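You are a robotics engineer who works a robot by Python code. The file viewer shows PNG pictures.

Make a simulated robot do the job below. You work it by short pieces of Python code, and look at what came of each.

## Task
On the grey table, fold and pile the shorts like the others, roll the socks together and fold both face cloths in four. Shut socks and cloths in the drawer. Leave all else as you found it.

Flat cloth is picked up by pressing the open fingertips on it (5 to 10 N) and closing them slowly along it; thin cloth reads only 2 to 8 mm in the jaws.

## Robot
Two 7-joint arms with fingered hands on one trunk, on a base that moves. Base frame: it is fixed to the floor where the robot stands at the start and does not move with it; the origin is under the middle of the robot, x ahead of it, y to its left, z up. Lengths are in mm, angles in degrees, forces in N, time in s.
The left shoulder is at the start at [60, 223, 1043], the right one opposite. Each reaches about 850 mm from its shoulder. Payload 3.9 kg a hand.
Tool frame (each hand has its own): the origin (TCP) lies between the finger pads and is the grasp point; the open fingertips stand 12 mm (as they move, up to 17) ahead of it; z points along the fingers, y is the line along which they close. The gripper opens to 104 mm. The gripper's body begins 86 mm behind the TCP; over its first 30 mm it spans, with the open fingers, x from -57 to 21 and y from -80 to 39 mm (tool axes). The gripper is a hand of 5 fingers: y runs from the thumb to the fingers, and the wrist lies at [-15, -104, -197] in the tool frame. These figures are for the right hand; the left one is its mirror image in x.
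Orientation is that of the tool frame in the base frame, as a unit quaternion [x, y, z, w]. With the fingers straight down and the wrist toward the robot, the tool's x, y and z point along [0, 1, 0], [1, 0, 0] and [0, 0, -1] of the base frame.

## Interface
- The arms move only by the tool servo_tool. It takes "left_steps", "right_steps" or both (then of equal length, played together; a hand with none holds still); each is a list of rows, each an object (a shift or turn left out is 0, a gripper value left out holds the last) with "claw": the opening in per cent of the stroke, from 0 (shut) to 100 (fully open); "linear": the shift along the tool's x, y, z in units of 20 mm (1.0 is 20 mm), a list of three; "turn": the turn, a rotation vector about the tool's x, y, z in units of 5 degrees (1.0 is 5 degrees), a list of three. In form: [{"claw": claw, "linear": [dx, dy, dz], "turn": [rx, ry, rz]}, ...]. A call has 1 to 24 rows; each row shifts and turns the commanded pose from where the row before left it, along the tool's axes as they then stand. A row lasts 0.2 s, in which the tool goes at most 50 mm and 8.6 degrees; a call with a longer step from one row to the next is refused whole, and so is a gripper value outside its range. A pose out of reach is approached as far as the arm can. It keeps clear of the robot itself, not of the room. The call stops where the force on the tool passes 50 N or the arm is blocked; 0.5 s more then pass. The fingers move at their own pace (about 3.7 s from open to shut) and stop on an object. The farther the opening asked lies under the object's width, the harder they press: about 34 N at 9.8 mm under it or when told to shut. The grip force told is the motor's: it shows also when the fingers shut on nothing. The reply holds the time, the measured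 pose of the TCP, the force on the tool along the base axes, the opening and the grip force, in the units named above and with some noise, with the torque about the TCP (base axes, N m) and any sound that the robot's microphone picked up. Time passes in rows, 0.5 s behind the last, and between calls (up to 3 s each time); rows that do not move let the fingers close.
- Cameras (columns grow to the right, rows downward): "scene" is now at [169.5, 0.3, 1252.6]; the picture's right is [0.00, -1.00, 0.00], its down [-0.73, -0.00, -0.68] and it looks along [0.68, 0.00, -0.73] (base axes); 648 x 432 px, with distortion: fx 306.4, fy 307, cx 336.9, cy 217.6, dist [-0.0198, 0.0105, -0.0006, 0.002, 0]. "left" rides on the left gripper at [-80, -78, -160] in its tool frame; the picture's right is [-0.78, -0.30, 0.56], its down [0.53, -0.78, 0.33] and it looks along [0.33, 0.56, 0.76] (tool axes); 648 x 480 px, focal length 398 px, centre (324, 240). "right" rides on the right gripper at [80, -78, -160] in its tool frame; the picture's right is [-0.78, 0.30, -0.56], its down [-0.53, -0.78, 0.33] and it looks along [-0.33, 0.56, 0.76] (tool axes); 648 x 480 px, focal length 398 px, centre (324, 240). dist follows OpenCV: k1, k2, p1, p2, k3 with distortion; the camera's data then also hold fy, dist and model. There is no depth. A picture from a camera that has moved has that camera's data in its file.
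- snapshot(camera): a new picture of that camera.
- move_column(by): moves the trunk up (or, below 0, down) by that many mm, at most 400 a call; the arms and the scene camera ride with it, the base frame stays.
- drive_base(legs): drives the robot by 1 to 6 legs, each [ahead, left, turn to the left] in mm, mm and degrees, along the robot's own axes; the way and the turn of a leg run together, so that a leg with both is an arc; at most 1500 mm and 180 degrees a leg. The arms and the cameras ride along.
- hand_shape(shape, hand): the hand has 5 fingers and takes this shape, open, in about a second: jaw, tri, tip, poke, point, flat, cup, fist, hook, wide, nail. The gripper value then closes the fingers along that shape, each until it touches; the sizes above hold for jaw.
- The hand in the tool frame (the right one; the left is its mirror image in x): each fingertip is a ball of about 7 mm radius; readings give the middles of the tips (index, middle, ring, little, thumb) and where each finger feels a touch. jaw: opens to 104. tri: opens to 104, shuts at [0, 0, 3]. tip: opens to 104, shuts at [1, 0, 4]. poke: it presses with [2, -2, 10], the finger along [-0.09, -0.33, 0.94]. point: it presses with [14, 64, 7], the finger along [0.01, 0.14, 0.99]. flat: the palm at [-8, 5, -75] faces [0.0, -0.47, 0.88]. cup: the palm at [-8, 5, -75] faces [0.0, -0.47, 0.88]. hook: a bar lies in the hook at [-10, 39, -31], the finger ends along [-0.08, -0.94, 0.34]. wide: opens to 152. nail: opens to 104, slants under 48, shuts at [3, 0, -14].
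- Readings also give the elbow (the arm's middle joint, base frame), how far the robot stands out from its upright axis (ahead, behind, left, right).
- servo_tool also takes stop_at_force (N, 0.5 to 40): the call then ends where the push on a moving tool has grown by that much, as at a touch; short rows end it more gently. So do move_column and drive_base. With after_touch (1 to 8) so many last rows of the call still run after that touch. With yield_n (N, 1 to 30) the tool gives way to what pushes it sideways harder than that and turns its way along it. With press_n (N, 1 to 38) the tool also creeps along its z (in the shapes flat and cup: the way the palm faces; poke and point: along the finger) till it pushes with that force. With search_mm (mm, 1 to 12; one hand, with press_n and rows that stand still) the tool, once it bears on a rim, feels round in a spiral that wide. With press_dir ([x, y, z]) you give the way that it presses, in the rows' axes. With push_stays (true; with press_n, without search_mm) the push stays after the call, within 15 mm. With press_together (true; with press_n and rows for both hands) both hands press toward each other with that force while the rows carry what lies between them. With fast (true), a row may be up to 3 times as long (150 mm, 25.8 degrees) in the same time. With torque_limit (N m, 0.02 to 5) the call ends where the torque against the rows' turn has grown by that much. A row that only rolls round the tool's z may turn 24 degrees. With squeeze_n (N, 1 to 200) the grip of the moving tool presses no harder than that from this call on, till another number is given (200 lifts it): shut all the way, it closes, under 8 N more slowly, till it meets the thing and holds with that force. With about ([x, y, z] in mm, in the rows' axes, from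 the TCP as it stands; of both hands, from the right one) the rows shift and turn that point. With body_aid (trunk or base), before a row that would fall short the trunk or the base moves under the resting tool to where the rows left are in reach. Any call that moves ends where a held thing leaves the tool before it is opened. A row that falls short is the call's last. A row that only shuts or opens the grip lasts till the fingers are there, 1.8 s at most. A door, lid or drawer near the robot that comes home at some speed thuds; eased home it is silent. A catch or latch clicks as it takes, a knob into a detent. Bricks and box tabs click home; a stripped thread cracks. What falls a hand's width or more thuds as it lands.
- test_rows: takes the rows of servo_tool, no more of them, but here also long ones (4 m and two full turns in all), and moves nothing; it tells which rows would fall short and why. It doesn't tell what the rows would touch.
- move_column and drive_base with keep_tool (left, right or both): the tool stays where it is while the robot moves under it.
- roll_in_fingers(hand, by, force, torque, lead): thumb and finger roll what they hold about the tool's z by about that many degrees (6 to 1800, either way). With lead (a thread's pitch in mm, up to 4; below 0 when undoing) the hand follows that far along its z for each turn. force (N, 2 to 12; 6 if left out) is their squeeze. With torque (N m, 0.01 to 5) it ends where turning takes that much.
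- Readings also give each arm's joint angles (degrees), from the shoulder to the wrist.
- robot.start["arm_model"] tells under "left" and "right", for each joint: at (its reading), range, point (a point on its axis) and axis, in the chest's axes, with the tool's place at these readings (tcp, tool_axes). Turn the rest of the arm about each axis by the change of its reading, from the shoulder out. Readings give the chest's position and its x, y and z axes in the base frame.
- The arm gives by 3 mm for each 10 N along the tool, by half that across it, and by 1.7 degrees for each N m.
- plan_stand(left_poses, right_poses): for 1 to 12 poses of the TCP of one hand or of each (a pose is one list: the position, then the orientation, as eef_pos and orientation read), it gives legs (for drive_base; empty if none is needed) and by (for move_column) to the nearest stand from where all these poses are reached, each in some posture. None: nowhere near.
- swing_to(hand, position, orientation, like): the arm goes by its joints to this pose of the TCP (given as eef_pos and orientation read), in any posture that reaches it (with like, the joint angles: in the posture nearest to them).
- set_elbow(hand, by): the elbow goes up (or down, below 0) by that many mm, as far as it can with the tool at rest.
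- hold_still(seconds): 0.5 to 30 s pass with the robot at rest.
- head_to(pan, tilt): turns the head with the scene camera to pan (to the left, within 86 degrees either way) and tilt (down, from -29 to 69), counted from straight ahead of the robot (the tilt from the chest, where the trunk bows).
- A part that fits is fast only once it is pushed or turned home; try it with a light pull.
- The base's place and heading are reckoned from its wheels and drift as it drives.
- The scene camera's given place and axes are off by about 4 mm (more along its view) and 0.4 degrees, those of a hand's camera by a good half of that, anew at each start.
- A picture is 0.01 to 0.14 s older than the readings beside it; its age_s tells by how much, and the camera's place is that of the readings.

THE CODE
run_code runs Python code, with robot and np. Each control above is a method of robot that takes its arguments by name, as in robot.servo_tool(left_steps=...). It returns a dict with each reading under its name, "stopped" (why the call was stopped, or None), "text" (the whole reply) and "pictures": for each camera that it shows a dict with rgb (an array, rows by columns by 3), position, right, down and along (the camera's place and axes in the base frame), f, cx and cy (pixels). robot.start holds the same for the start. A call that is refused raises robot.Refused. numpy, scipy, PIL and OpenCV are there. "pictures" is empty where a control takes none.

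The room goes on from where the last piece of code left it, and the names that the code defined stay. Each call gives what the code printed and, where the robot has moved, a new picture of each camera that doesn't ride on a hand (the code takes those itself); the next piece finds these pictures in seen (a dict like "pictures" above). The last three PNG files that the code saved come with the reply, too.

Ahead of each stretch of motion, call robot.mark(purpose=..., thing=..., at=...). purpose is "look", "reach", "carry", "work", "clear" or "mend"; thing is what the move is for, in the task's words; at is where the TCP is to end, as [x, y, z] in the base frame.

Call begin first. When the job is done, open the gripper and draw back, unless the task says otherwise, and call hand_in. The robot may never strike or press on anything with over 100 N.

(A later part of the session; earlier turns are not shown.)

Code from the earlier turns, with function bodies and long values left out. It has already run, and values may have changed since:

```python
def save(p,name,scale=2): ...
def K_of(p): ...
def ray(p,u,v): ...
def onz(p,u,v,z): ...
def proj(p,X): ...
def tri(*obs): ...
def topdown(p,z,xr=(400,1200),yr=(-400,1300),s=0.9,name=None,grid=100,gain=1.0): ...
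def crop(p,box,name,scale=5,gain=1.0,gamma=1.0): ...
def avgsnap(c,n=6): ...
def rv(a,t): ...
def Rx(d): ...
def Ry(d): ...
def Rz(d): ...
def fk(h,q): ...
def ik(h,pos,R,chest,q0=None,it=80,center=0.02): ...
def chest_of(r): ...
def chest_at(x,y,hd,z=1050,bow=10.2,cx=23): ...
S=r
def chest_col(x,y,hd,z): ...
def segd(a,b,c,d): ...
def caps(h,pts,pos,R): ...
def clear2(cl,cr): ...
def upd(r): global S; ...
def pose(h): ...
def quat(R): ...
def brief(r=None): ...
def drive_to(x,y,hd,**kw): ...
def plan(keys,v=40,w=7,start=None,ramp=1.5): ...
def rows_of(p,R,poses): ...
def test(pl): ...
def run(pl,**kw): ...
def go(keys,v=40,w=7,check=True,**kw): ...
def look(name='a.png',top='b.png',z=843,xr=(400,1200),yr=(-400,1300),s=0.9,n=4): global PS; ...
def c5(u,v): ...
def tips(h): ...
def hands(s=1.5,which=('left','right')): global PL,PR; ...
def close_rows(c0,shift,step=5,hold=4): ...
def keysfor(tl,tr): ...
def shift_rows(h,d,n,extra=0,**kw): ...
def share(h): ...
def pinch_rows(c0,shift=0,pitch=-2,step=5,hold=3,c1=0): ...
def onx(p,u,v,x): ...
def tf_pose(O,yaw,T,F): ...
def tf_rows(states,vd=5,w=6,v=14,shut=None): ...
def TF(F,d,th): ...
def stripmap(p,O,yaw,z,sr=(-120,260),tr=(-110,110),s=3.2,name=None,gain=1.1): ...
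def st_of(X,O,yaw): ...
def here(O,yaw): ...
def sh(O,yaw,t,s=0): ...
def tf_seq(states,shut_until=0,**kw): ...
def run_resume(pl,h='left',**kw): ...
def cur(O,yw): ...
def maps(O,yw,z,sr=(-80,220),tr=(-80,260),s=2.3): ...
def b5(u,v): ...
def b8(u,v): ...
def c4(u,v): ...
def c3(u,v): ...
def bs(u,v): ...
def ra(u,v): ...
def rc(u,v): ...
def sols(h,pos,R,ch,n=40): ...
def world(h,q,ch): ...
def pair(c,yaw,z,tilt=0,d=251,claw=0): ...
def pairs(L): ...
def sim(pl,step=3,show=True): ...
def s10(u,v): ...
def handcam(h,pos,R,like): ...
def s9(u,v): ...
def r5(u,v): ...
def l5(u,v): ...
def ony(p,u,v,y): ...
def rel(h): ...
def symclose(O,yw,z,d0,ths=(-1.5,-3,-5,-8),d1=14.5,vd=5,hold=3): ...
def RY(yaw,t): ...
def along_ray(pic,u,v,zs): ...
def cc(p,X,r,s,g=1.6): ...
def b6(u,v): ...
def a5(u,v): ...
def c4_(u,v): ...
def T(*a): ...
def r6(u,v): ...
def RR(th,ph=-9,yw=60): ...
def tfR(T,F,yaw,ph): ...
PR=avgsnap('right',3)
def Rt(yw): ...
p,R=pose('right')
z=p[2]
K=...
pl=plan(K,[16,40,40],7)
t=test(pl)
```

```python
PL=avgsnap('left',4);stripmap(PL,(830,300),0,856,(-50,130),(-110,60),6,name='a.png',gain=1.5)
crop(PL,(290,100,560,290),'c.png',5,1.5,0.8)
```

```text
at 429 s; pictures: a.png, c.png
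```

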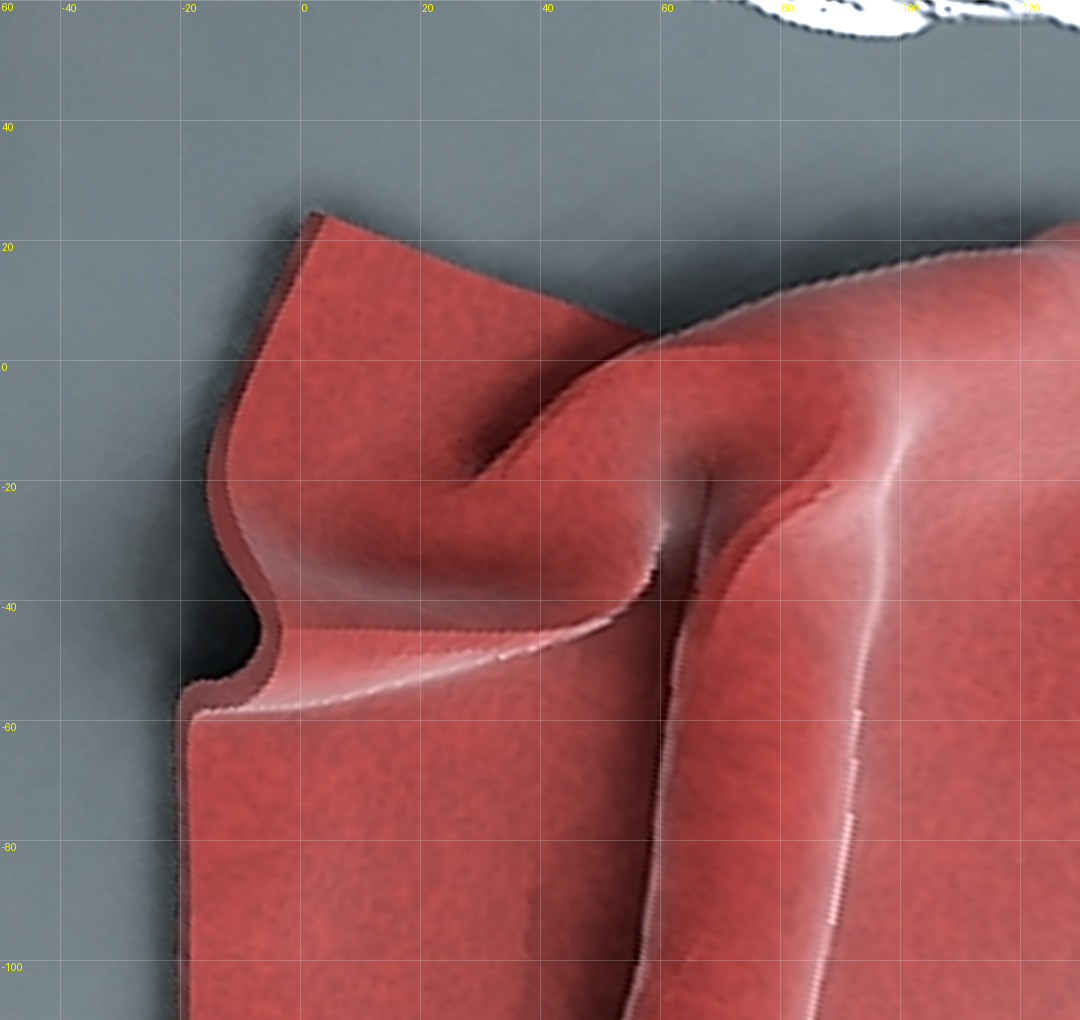

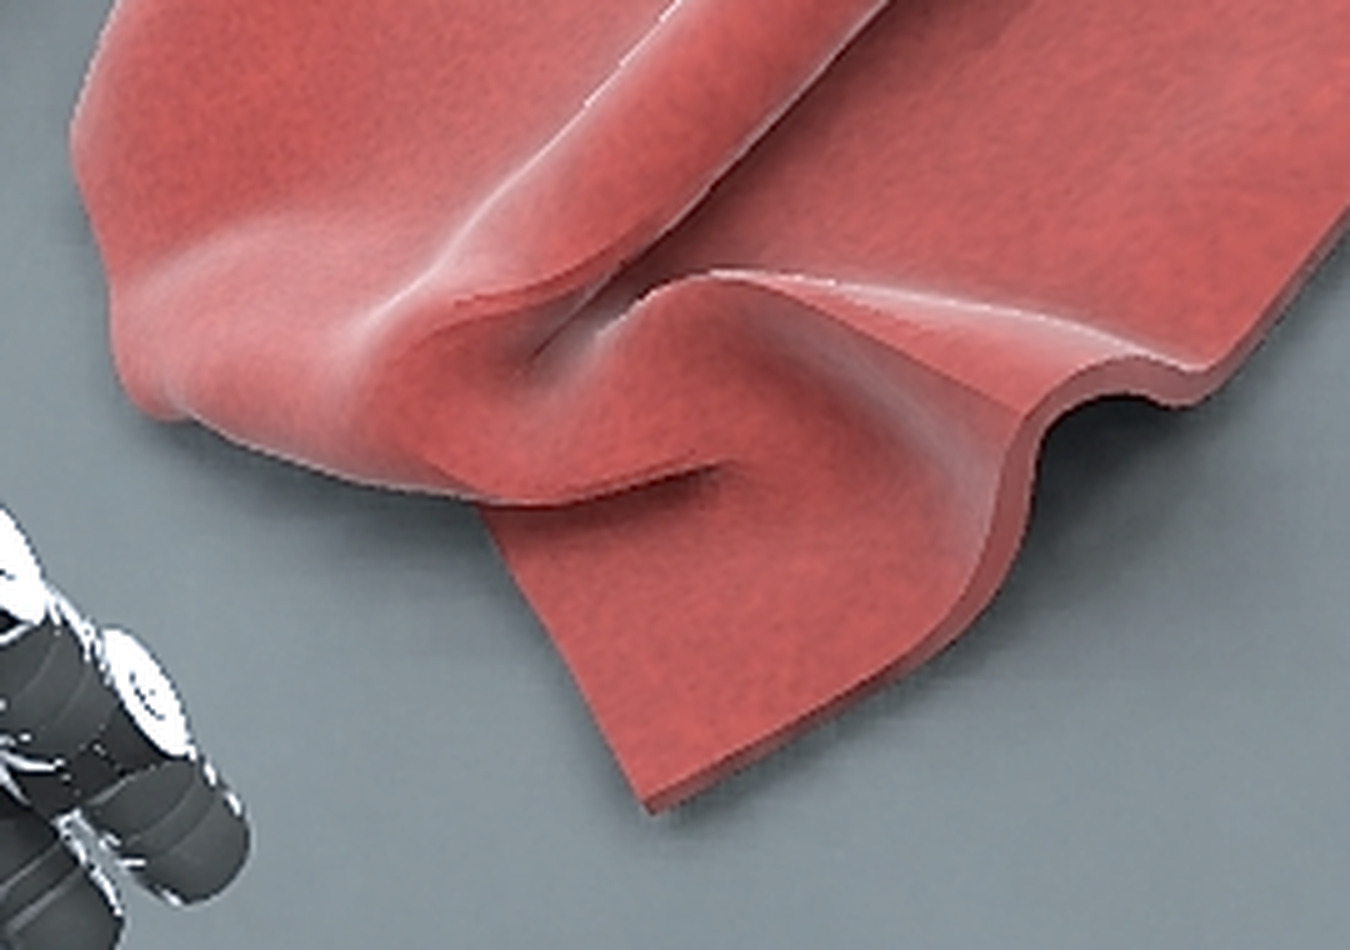

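```python
RA=RY(-24,-1.5)
robot.mark(purpose='reach',thing='red face cloth',at=[849.5,304,870])
r=go({'left':[((843,313,900),RA,20),((849.5,304,871),RA,20)]},[24,12])
r=upd(robot.servo_tool(left_steps=[{'claw':20}]*2,press_n=5));brief();print(share('left'),tips('left').round())
pa=avgsnap('left',2);crop(pa,(230,130,520,420),'a.png',3,1.5,0.8)
p,R=pose('left');z=p[2]
pl=plan({'left':[((838,385,z),RY(-20,-1.5)),((780,500,z),RY(-12,-1.5))]},24,5);t=test(pl);print(t)
robot.mark(purpose='carry',thing='red face cloth',at=[780,500,870])
if not isinstance(t,dict):
    r=upd(robot.servo_tool(left_steps=rows_of(p,R,pl['left']),press_n=5));brief()
    look(None,'b.png',858,(640,1120),(20,620),2.2);hands(1.2)
```

```text
t 433.0 stopped: None base [290.7, 166.7, 0.3] chest [260.9, 162.1, 1255.6]
  left [848.8, 305.7, 869.5] F [-0.4, -1.1, 3.2] open 22.0 grip 0.1 q [50, 34, -62, 84, 43, -53, 24] elb [518.0, 555.0, 1080.0]
  right [737.2, -20.5, 1005.0] F [0.1, -0.2, -0.6] open 45.7 grip 0.0 q [71, 59, -80, 124, 46, -66, 57] elb [480.0, -329.0, 1199.0]
   left_mean force : [-0.32, -1.01, 2.47]
   right_mean force : [0.2, -0.1, -0.48]
   left joints allow a turn about the tool's z of : [90.0, -130.0]
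[ 26. -12. -10.] [[864. 294. 866.]
 [869. 309. 866.]
 [877. 324. 870.]
 [884. 337. 882.]
 [833. 313. 866.]]
every row is in reach
t 435.7 stopped: None base [290.7, 166.7, 0.3] chest [260.2, 162.7, 1255.6]
  left [781.8, 500.4, 867.5] F [0.4, -1.8, 5.5] open 18.4 grip 2.2 q [37, 61, -54, 96, 50, -44, 24] elb [410.0, 666.0, 1125.0]
  right [736.5, -19.9, 1005.2] F [0.2, -0.1, -0.4] open 45.7 grip 0.0 q [71, 59, -80, 124, 46, -66, 57] elb [480.0, -329.0, 1199.0]
   left joints allow a turn about the tool's z of : [160.0, -170.0]
at 436 s; pictures: scene, a.png, b.png, c.png
```

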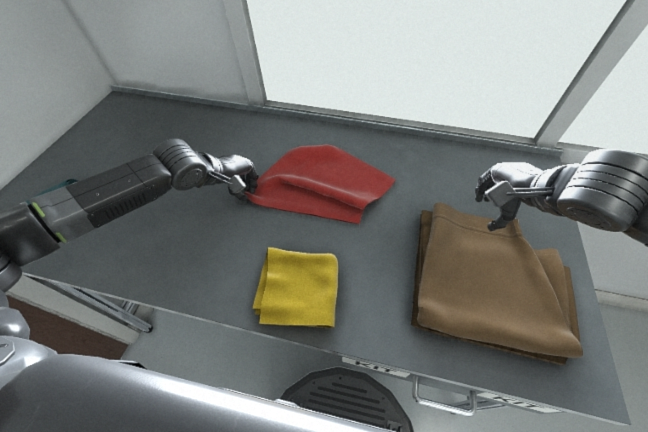

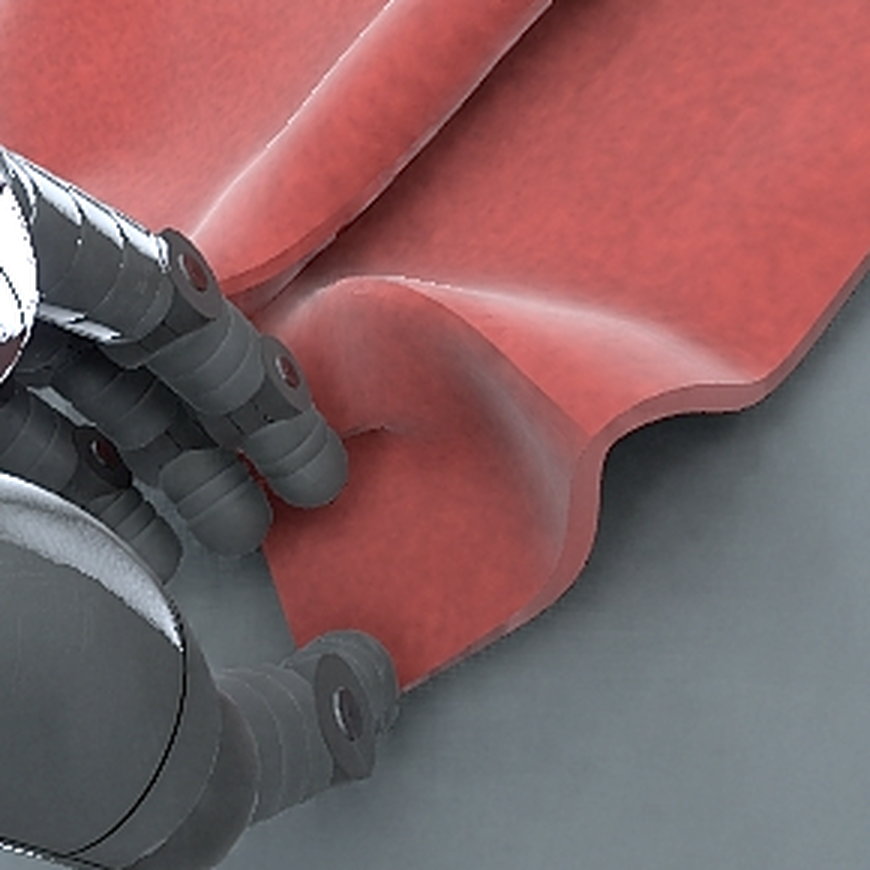

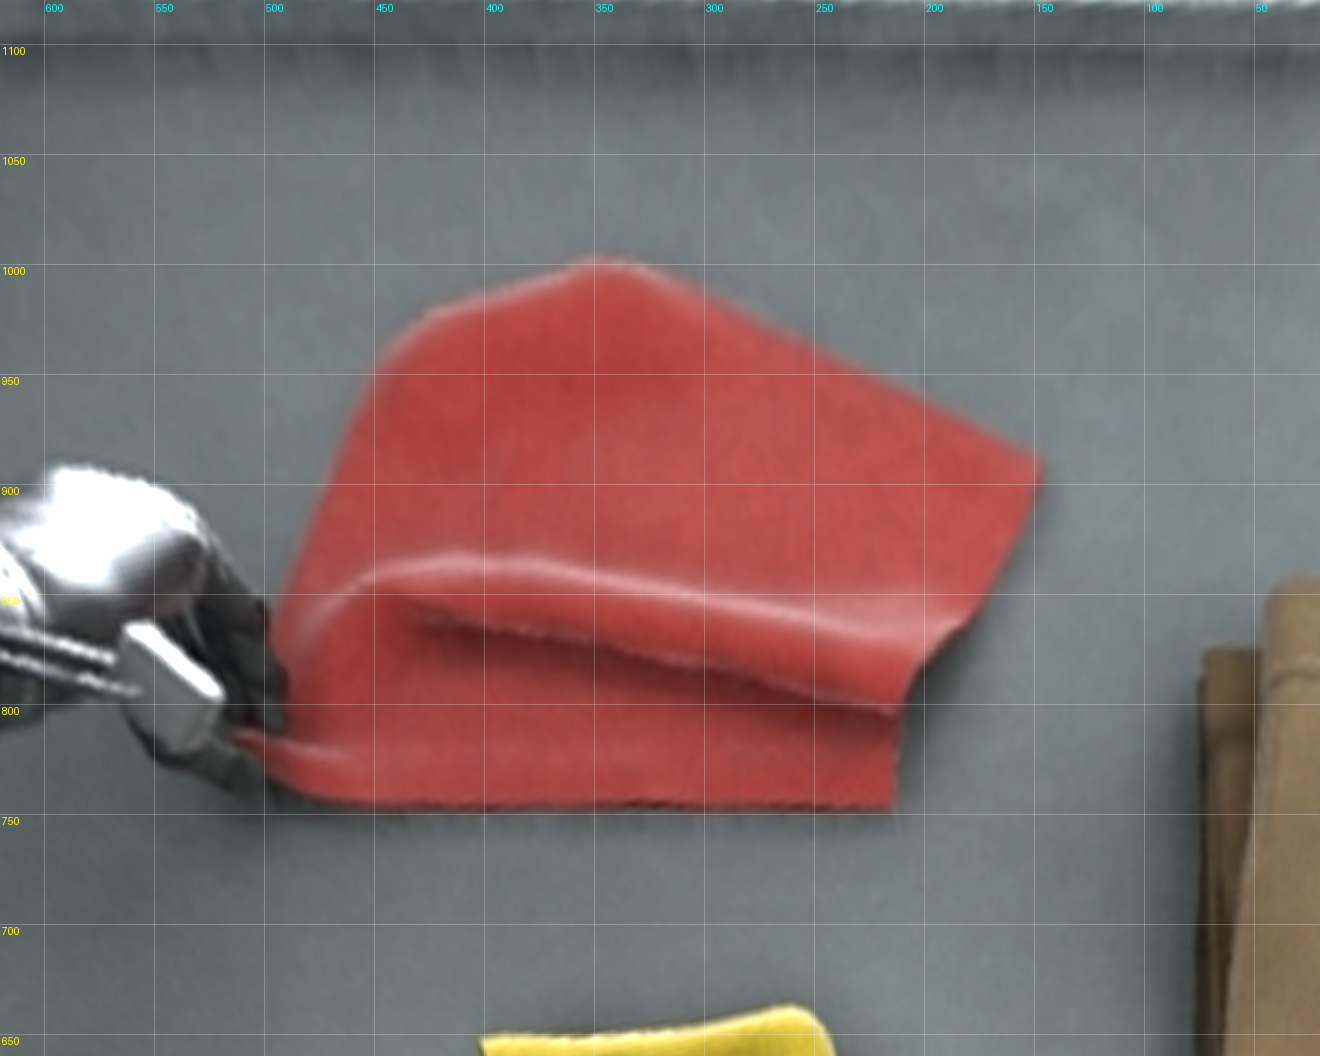

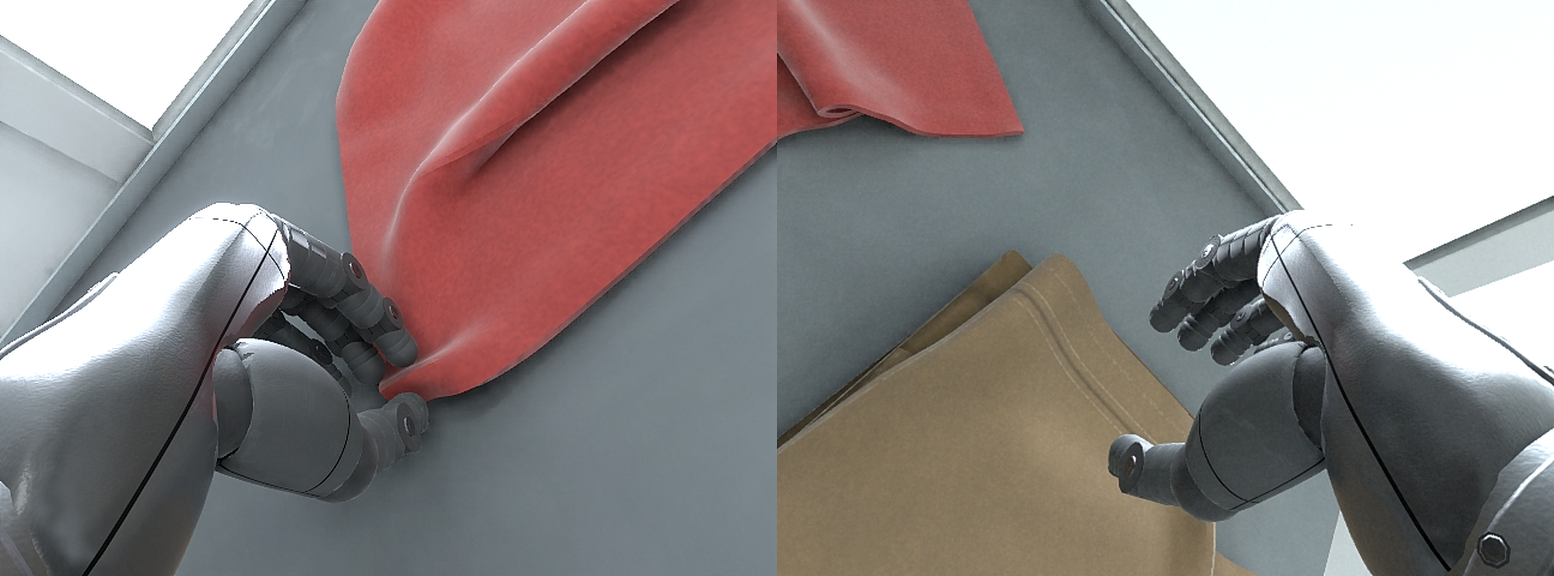

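```python
robot.mark(purpose='reach',thing='red face cloth: near corners',at=[768,232,870])
r=upd(robot.servo_tool(left_steps=pinch_rows(18,0,-5,step=3,hold=3),press_n=7,squeeze_n=22));brief();print(share('left'),S['left_fingertips'])
RDn=RY(0,-1.5)
K={'right':[((745,130,985),RY(8,-2),27),((762,230,912),RDn,27)]}
r=go(K,40,7);brief()
hands(1.2);stripmap(PR,(752,213),0,856,(-50,110),(-50,90),6,name='a.png',gain=1.5)
crop(PL,(260,240,420,380),'b.png',6,1.5,0.8)
```

```text
t 438.3 stopped: None base [290.7, 166.7, 0.3] chest [259.5, 163.0, 1255.6]
  left [781.6, 501.2, 867.3] F [-0.6, 0.3, 7.7] open 7.2 grip 22.1 q [33, 63, -53, 98, 44, -37, 29] elb [396.0, 670.0, 1124.0]
  right [735.9, -19.7, 1005.4] F [0.3, 0.0, -0.5] open 45.7 grip 0.1 q [71, 59, -80, 124, 46, -66, 57] elb [480.0, -329.0, 1199.0]
   left_mean force : [-0.93, -0.65, 6.99]
   right_mean force : [0.26, 0.01, -0.45]
   left joints allow a turn about the tool's z of : [10.0, -160.0]
[10.  6.  0.] [[-5.9, 11.0, 3.4], [11.1, 10.8, 2.5], [27.9, 7.8, 0.6], [43.3, 8.9, -12.4], [-1.6, -3.7, 1.5]]
t 441.1 stopped: None base [290.7, 166.7, 0.3] chest [259.9, 164.6, 1255.6]
  left [781.8, 501.3, 867.3] F [-1.3, -0.6, 8.1] open 6.8 grip 21.8 q [33, 63, -52, 98, 44, -37, 29] elb [396.0, 670.0, 1124.0]
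  right [762.8, 229.2, 911.9] F [0.3, 0.0, -0.1] open 29.9 grip 0.1 q [66, 8, -88, 91, 27, -85, 85] elb [599.0, -85.0, 1121.0]
   right joints allow a turn about the tool's z of : [90.0, -150.0]
at 441 s; pictures: scene, c.png, a.png, b.png
```

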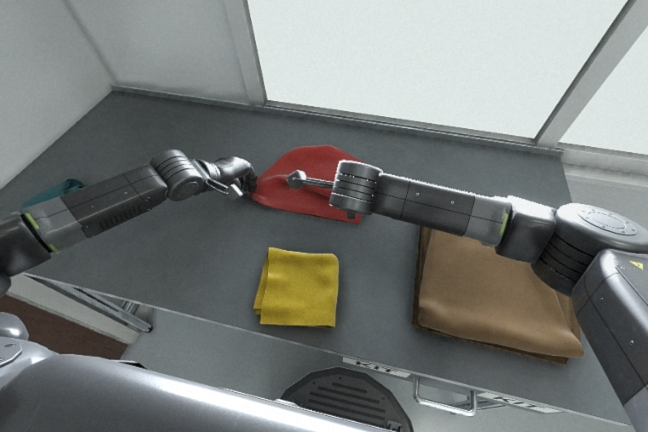

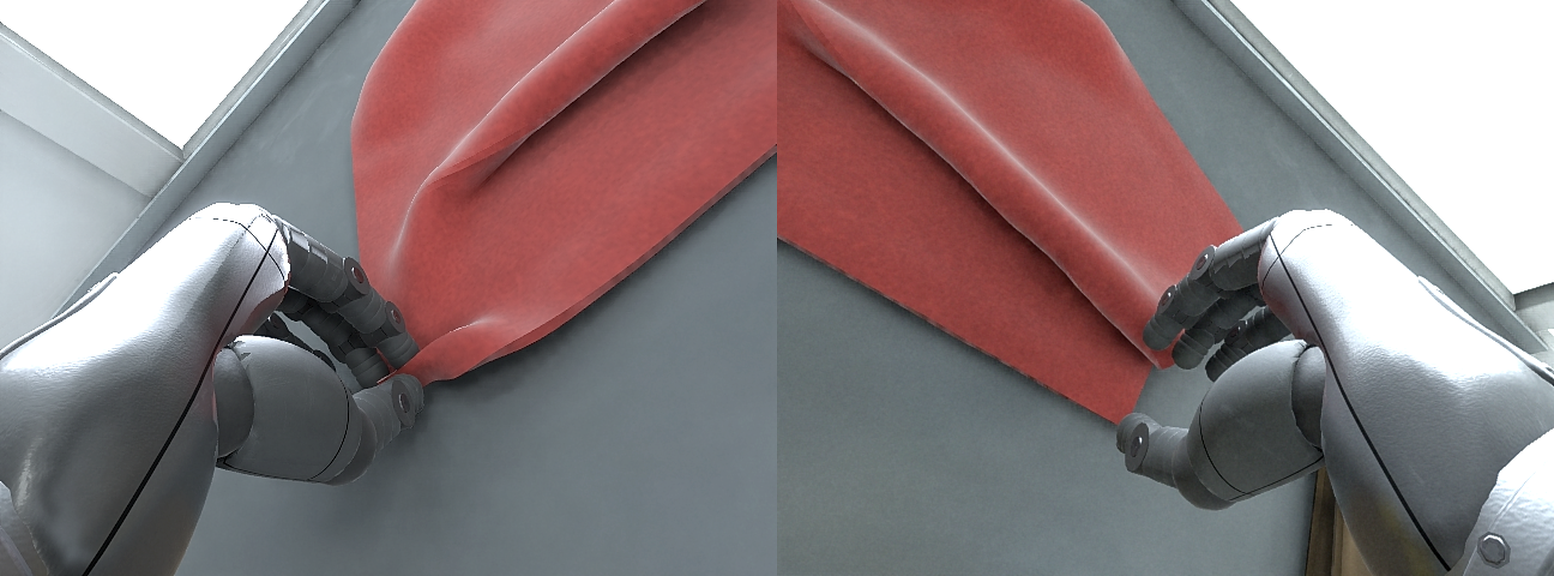

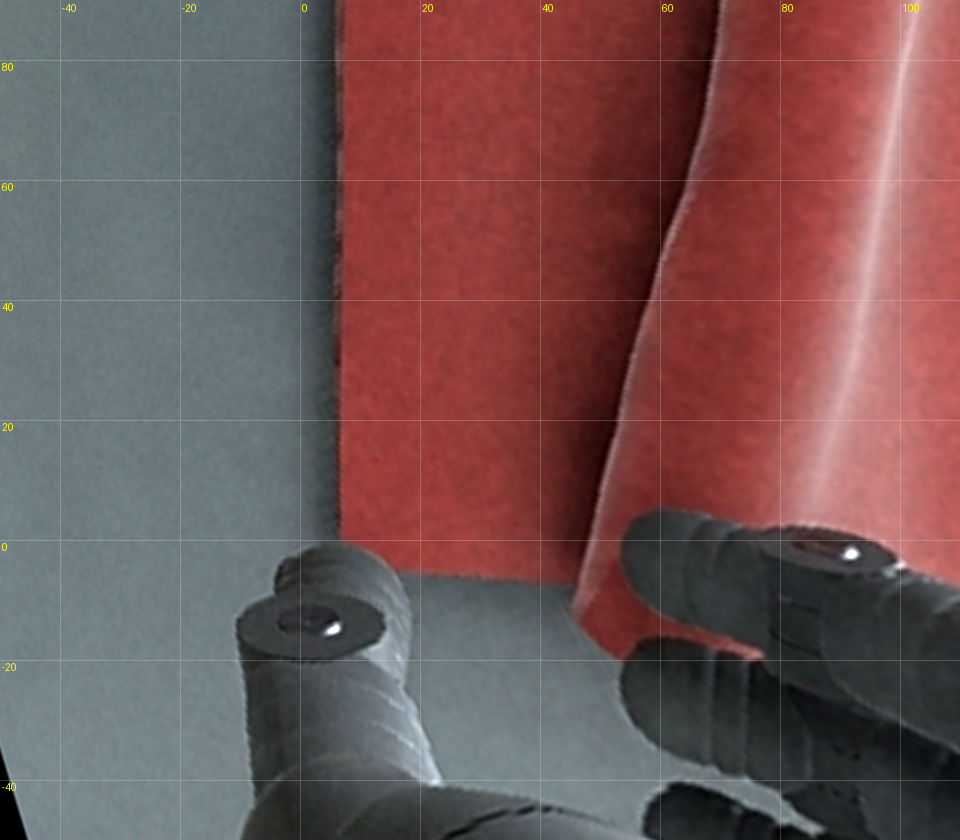

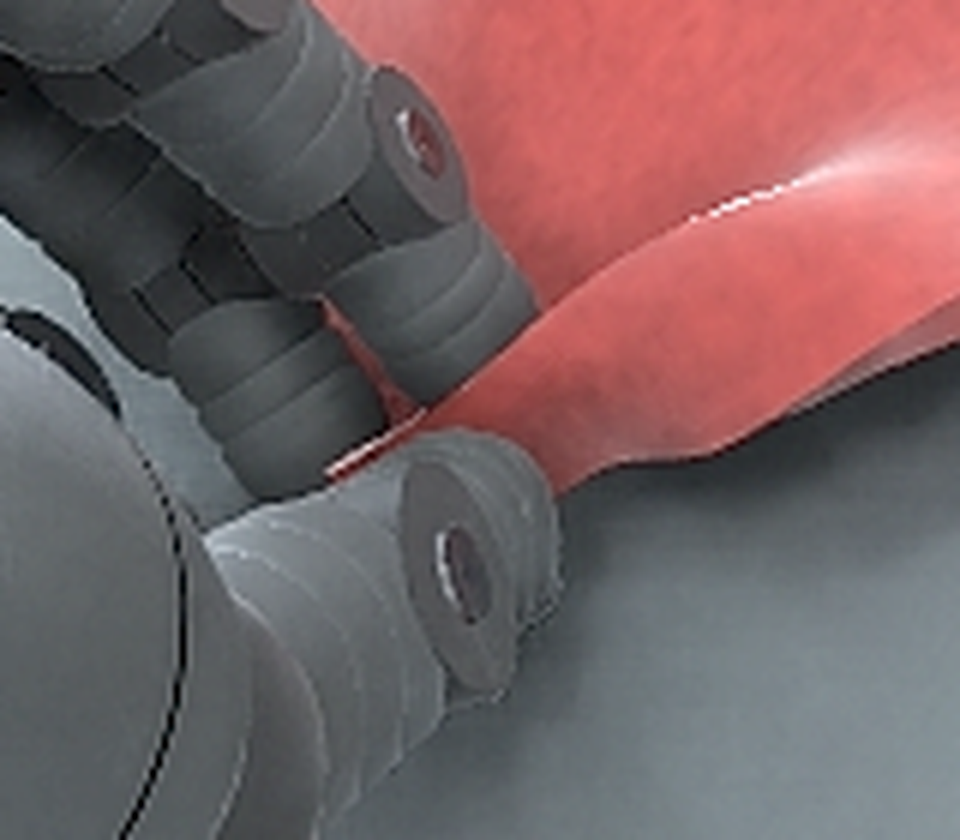

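```python
robot.mark(purpose='reach',thing='red face cloth: near corners',at=[782,228,868])
r=go({'right':[((767,228,880),RDn,27),((773,228,872.5),RDn,27),((782,228,871),RDn,27)]},[16,8,7])
r=upd(robot.servo_tool(right_steps=[{}]*3,press_n=7));brief();print(share('right'),tips('right').round())
pa=avgsnap('right',2);crop(pa,(200,200,420,420),'a.png',4,1.5,0.8)
r=upd(robot.servo_tool(right_steps=pinch_rows(27,0,-6,step=3,hold=3),press_n=7,squeeze_n=22));brief();print(share('right'),S['right_fingertips'])
PR=avgsnap('right',2);crop(PR,(200,200,420,420),'c.png',4,1.5,0.8)
```

```text
t 443.8 stopped: None base [290.7, 166.7, 0.3] chest [259.2, 164.4, 1255.7]
  left [781.6, 501.4, 867.4] F [-0.2, -0.9, 7.5] open 6.8 grip 21.7 q [33, 63, -53, 98, 44, -37, 29] elb [396.0, 670.0, 1124.0]
  right [783.1, 228.8, 868.9] F [-0.5, -0.9, 6.4] open 28.4 grip 0.0 q [62, 7, -89, 83, 24, -78, 84] elb [590.0, -77.0, 1102.0]
   left_mean force : [-0.61, -0.7, 7.8]
   right_mean force : [-0.1, -0.58, 3.83]
   right joints allow a turn about the tool's z of : [70.0, -60.0]
[ 3. 26. -2.] [[803. 234. 865.]
 [805. 218. 866.]
 [804. 201. 870.]
 [806. 187. 882.]
 [761. 229. 865.]]
t 446.6 stopped: stopped in row 11 (right hand): the held thing left the tool; the commanded pose is now the measured one base [290.7, 166.7, 0.3] chest [260.3, 165.1, 1255.6]
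  left [782.5, 501.7, 868.0] F [-1.1, -0.8, 3.0] open 6.5 grip 21.7 q [33, 63, -52, 98, 44, -37, 29] elb [396.0, 670.0, 1124.0]
  right [785.1, 229.5, 869.1] F [-0.3, -0.8, 5.2] open 0.0 grip 0.1 q [61, 7, -91, 85, 16, -78, 89] elb [586.0, -80.0, 1096.0]
   left_mean force : [-0.32, -0.77, 7.75]
   right_mean force : [0.2, -0.07, 6.3]
   right joints allow a turn about the tool's z of : [70.0, -70.0]
[ 6.  8. -0.] [[6.1, 8.7, 5.2], [-11.3, 5.9, 3.8], [-28.0, 1.6, 0.6], [-43.1, 3.6, -12.0], [-1.4, 0.3, 2.0]]
at 447 s; pictures: scene, a.png, c.png
```

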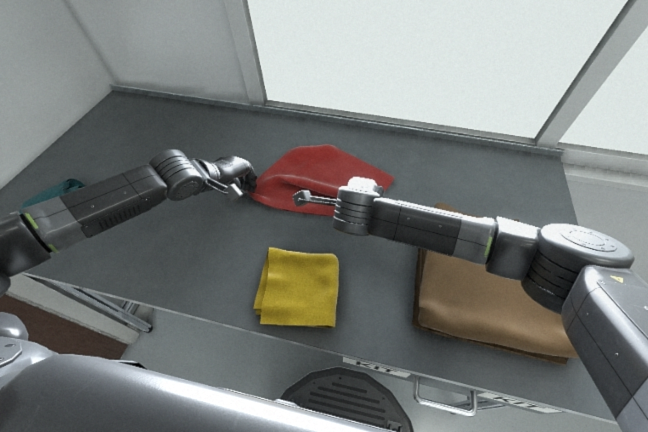

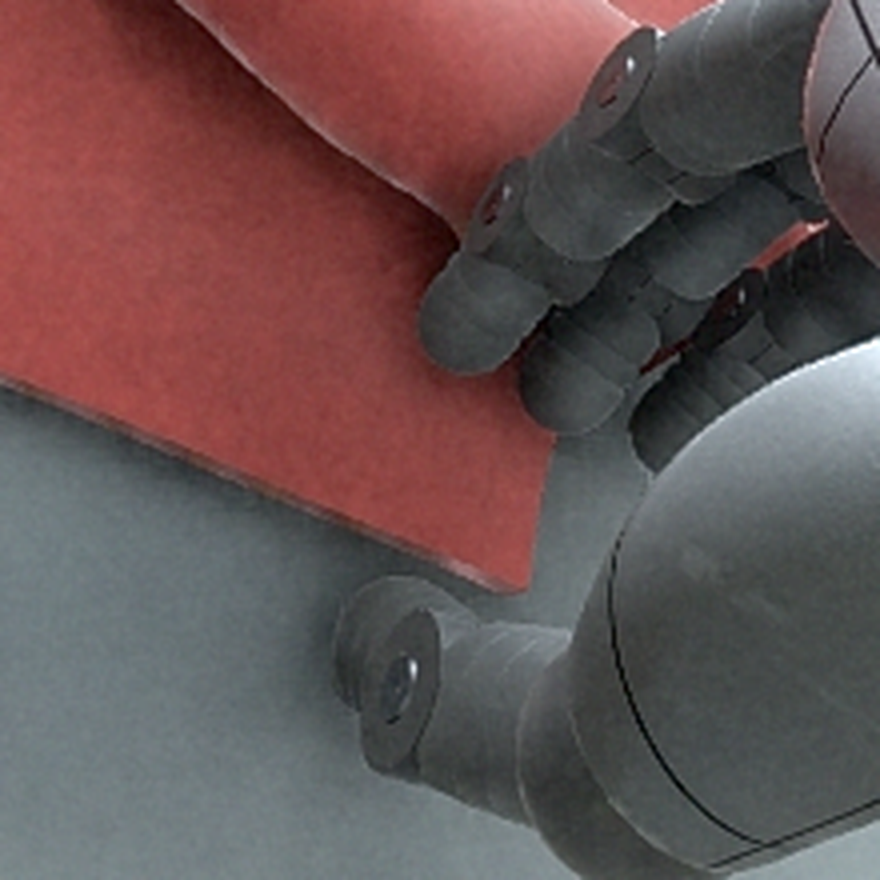

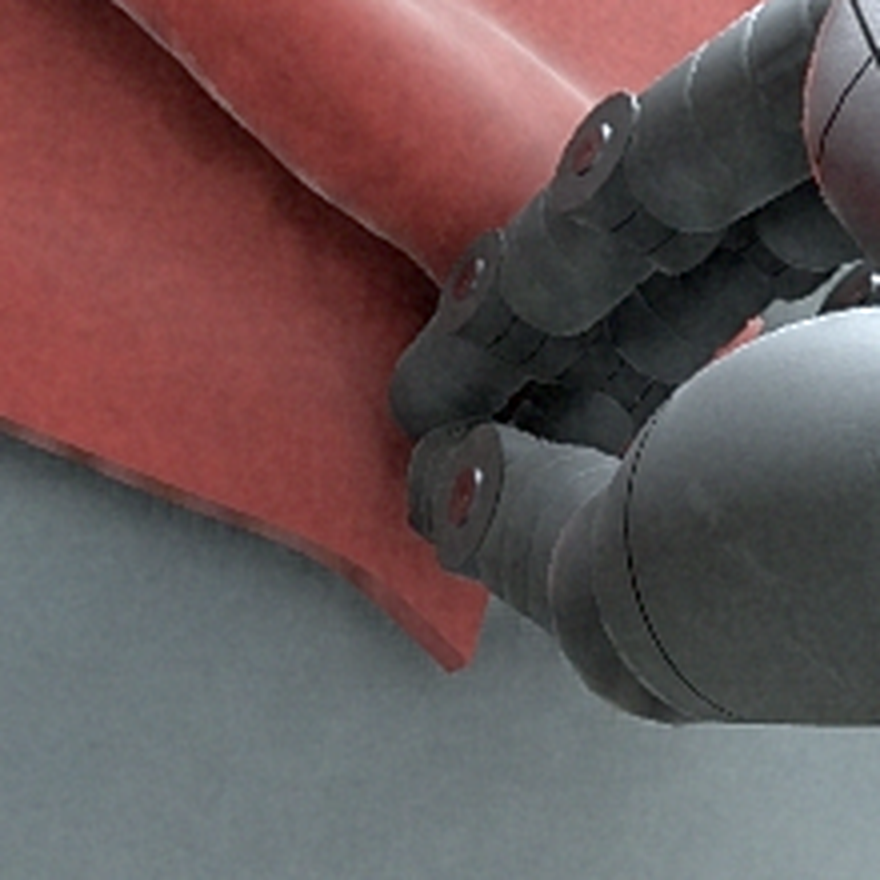

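```python
p,R=pose('right');t=tips('right');OT=(t[4][0]-4,p[1]);print(OT)
def TT(T,d,th): return (np.array(T,float),np.array(T,float)+d*np.array([np.cos(np.radians(th)),-np.sin(np.radians(th))]))
st=[(OT,0,*TT((0,865),14.5,-7)),(OT,0,*TT((0,865),20,-12)),(OT,0,*TT((0,865),46,-9)),(OT,0,*TT((0,865),46,-2.5))]
sq=tf_seq(st,0,v=9,w=4,vd=4.5);sq+=[sq[-1]]*2
p0,R0,_=tf_pose(*st[0])
robot.mark(purpose='mend',thing='red face cloth: grip the right corner again',at=sq[-1][0].round().tolist())
r=upd(robot.servo_tool(right_steps=rows_of(p0,R0,sq),press_n=7));brief();print(share('right'),tips('right').round())
PR=avgsnap('right',2);crop(PR,(200,200,420,420),'c.png',4,1.5,0.8)
```

```text
(np.float64(781.7), np.float64(229.5))
t 449.5 stopped: None base [290.7, 166.7, 0.3] chest [260.3, 165.2, 1255.7]
  left [782.4, 501.5, 868.0] F [-0.6, -0.2, 3.2] open 6.5 grip 22.0 q [33, 63, -52, 98, 44, -37, 29] elb [396.0, 670.0, 1124.0]
  right [800.5, 229.0, 869.1] F [0.5, -0.3, 2.9] open 23.4 grip 2.6 q [62, 6, -88, 80, 22, -76, 83] elb [590.0, -74.0, 1101.0]
   left_mean force : [-0.83, -0.13, 3.48]
   right_mean force : [-0.02, -0.11, 2.48]
   right joints allow a turn about the tool's z of : [60.0, -60.0]
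[22. -7. -4.] [[815. 235. 866.]
 [819. 218. 867.]
 [814. 200. 870.]
 [815. 187. 881.]
 [788. 230. 867.]]
at 450 s; pictures: scene, c.png
```

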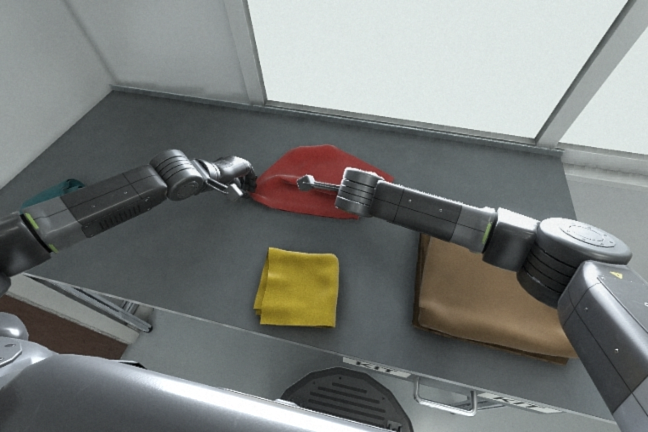

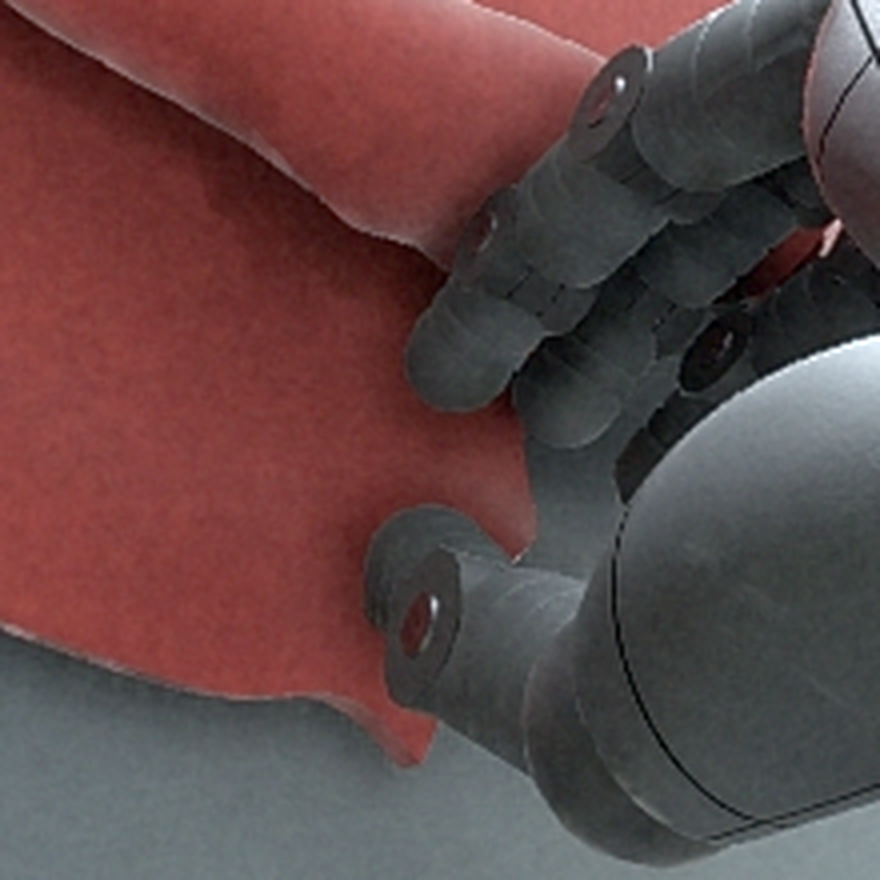

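```python
r=go({'right':[((796,231,886),RY(0,-2),32),((788,236,895),RY(0,-3),32)]},9);brief()
PR=avgsnap('right',3);stripmap(PR,(752,213),0,856,(-50,130),(-50,110),5.5,name='a.png',gain=1.5);crop(PR,(150,170,420,420),'c.png',4,1.5,0.8)
```

```text
t 451.8 stopped: None base [290.7, 166.7, 0.3] chest [260.6, 165.1, 1255.6]
  left [782.6, 501.4, 867.9] F [-0.9, -0.5, 3.2] open 6.8 grip 22.2 q [33, 63, -52, 98, 44, -37, 29] elb [396.0, 670.0, 1124.0]
  right [787.1, 235.8, 893.8] F [0.3, -0.3, -0.3] open 33.5 grip 0.1 q [63, 6, -87, 84, 24, -80, 82] elb [593.0, -74.0, 1108.0]
   right joints allow a turn about the tool's z of : [70.0, -130.0]
at 452 s; pictures: scene, a.png, c.png
```

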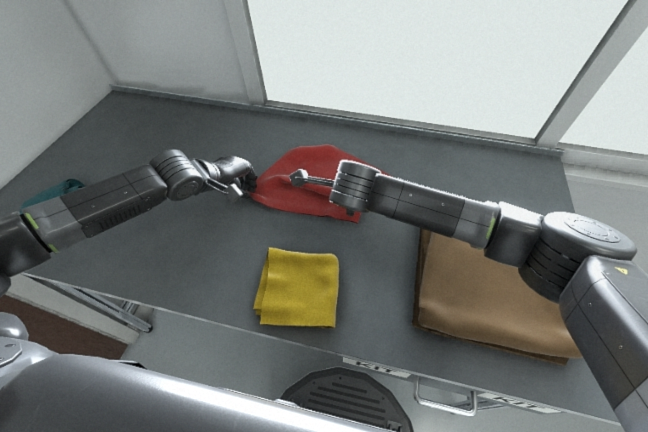

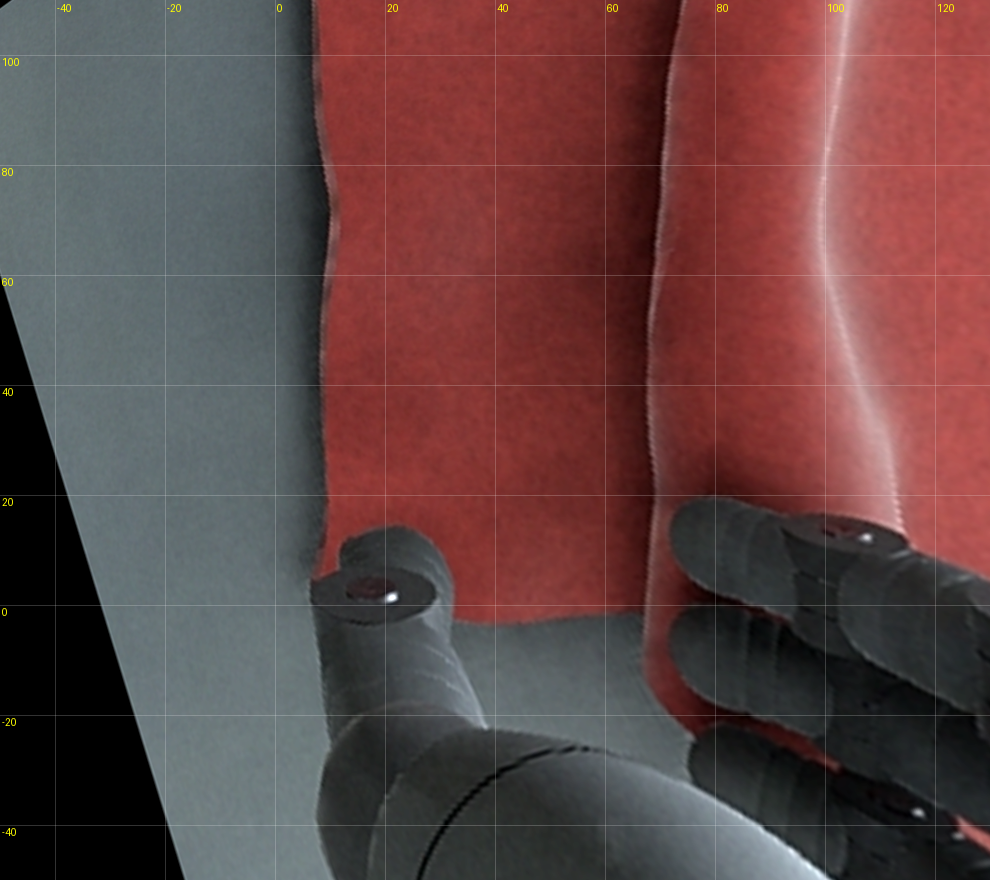

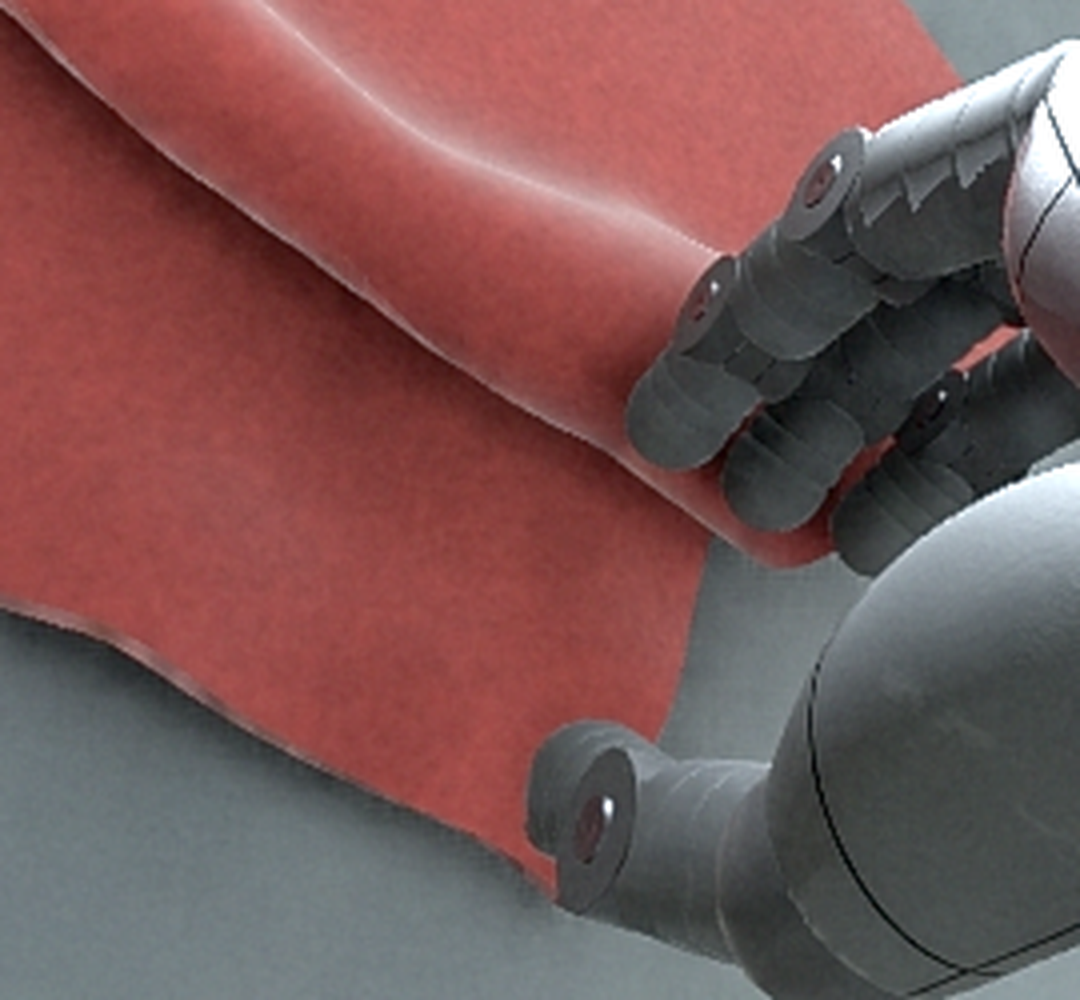

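```python
OT=(765,232)
k0=tf_pose(OT,0,*TT((-3,880),42,-6));k1=tf_pose(OT,0,*TT((0,865.5),42,-6));k2=tf_pose(OT,0,*TT((0,865),42,-3))
robot.mark(purpose='reach',thing='red face cloth: near corners',at=k2[0].round().tolist())
r=go({'right':[k0,k1,k2]},8,3)
r=upd(robot.servo_tool(right_steps=[{}]*3,press_n=7));brief();print(share('right'),tips('right').round())
PR=avgsnap('right',2);crop(PR,(200,200,420,420),'c.png',4,1.5,0.8)
```

```text
t 454.3 stopped: None base [290.7, 166.7, 0.3] chest [259.9, 164.9, 1255.7]
  left [782.3, 501.4, 868.0] F [-0.2, -0.5, 2.9] open 6.8 grip 22.0 q [33, 63, -52, 98, 44, -37, 29] elb [396.0, 670.0, 1124.0]
  right [786.5, 232.2, 870.3] F [0.1, -0.3, 7.2] open 27.4 grip 0.1 q [61, 6, -88, 82, 21, -78, 83] elb [587.0, -74.0, 1097.0]
   left_mean force : [-0.3, -0.36, 3.09]
   right_mean force : [0.14, -0.34, 5.48]
   right joints allow a turn about the tool's z of : [60.0, -130.0]
[  1. -19.  -1.] [[807. 238. 867.]
 [808. 221. 868.]
 [808. 205. 871.]
 [810. 190. 883.]
 [766. 232. 866.]]
at 454 s; pictures: scene, c.png
```

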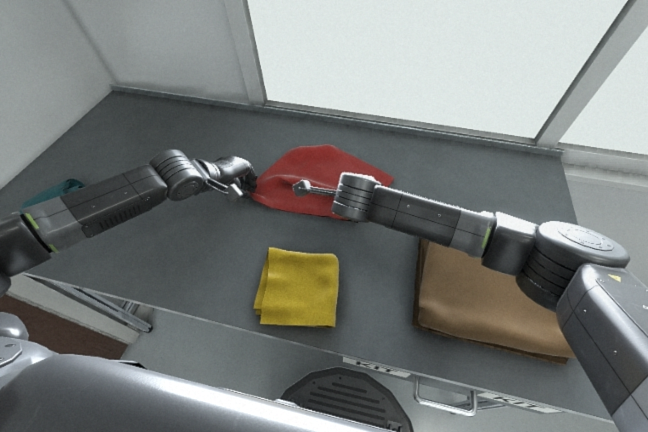

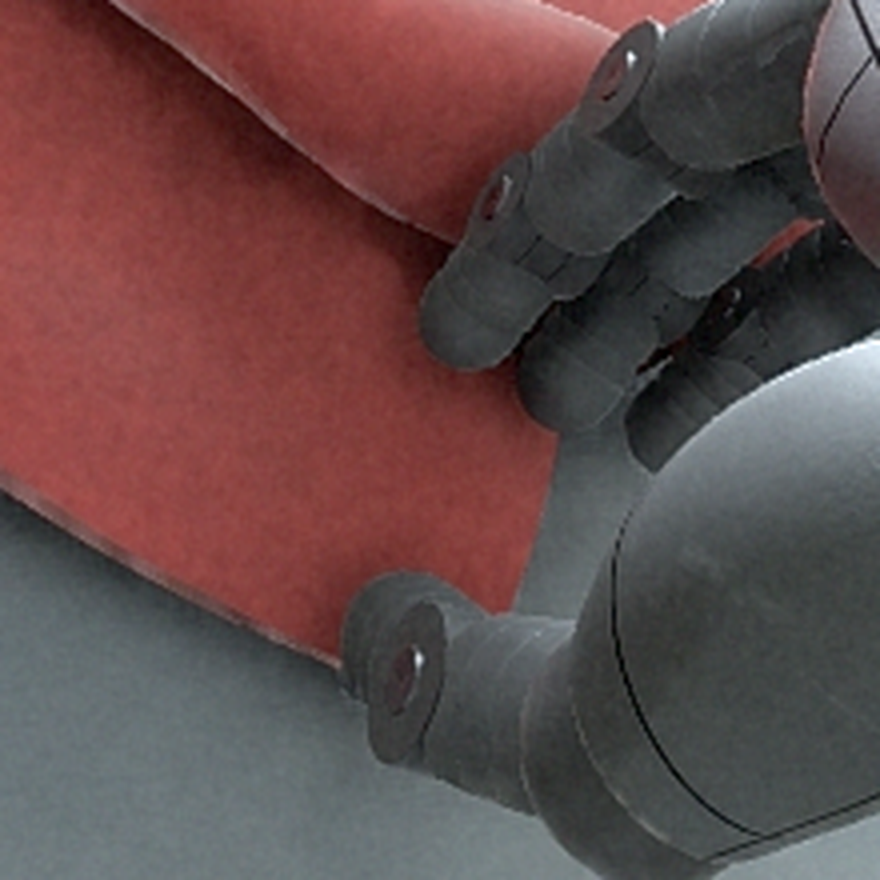

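```python
rows=[{'turn':[0.25,0,0]},{}]+pinch_rows(27,0,-6,step=2.7,hold=3)
r=upd(robot.servo_tool(right_steps=rows,press_n=9,squeeze_n=22));brief();print(share('right'),S['right_fingertips'])
PR=avgsnap('right',2);crop(PR,(200,200,420,420),'c.png',4,1.5,0.8)
```

```text
t 457.8 stopped: None base [290.7, 166.7, 0.3] chest [259.4, 164.6, 1255.7]
  left [781.8, 501.2, 868.0] F [0.2, -0.3, 2.9] open 6.8 grip 22.4 q [33, 63, -52, 98, 44, -37, 29] elb [396.0, 670.0, 1124.0]
  right [786.7, 232.2, 867.0] F [-0.7, -1.3, 10.4] open 2.9 grip 22.1 q [60, 6, -90, 84, 14, -78, 87] elb [583.0, -76.0, 1089.0]
   left_mean force : [0.14, -0.52, 2.95]
   right_mean force : [-0.51, -0.88, 9.13]
   right joints allow a turn about the tool's z of : [70.0, -70.0]
[3. 9. 0.] [[6.1, 8.1, 4.1], [-10.5, 4.8, 1.9], [-27.0, 3.9, 0.4], [-43.0, 6.4, -12.3], [0.0, 5.3, -2.7]]
at 458 s; pictures: scene, c.png
```

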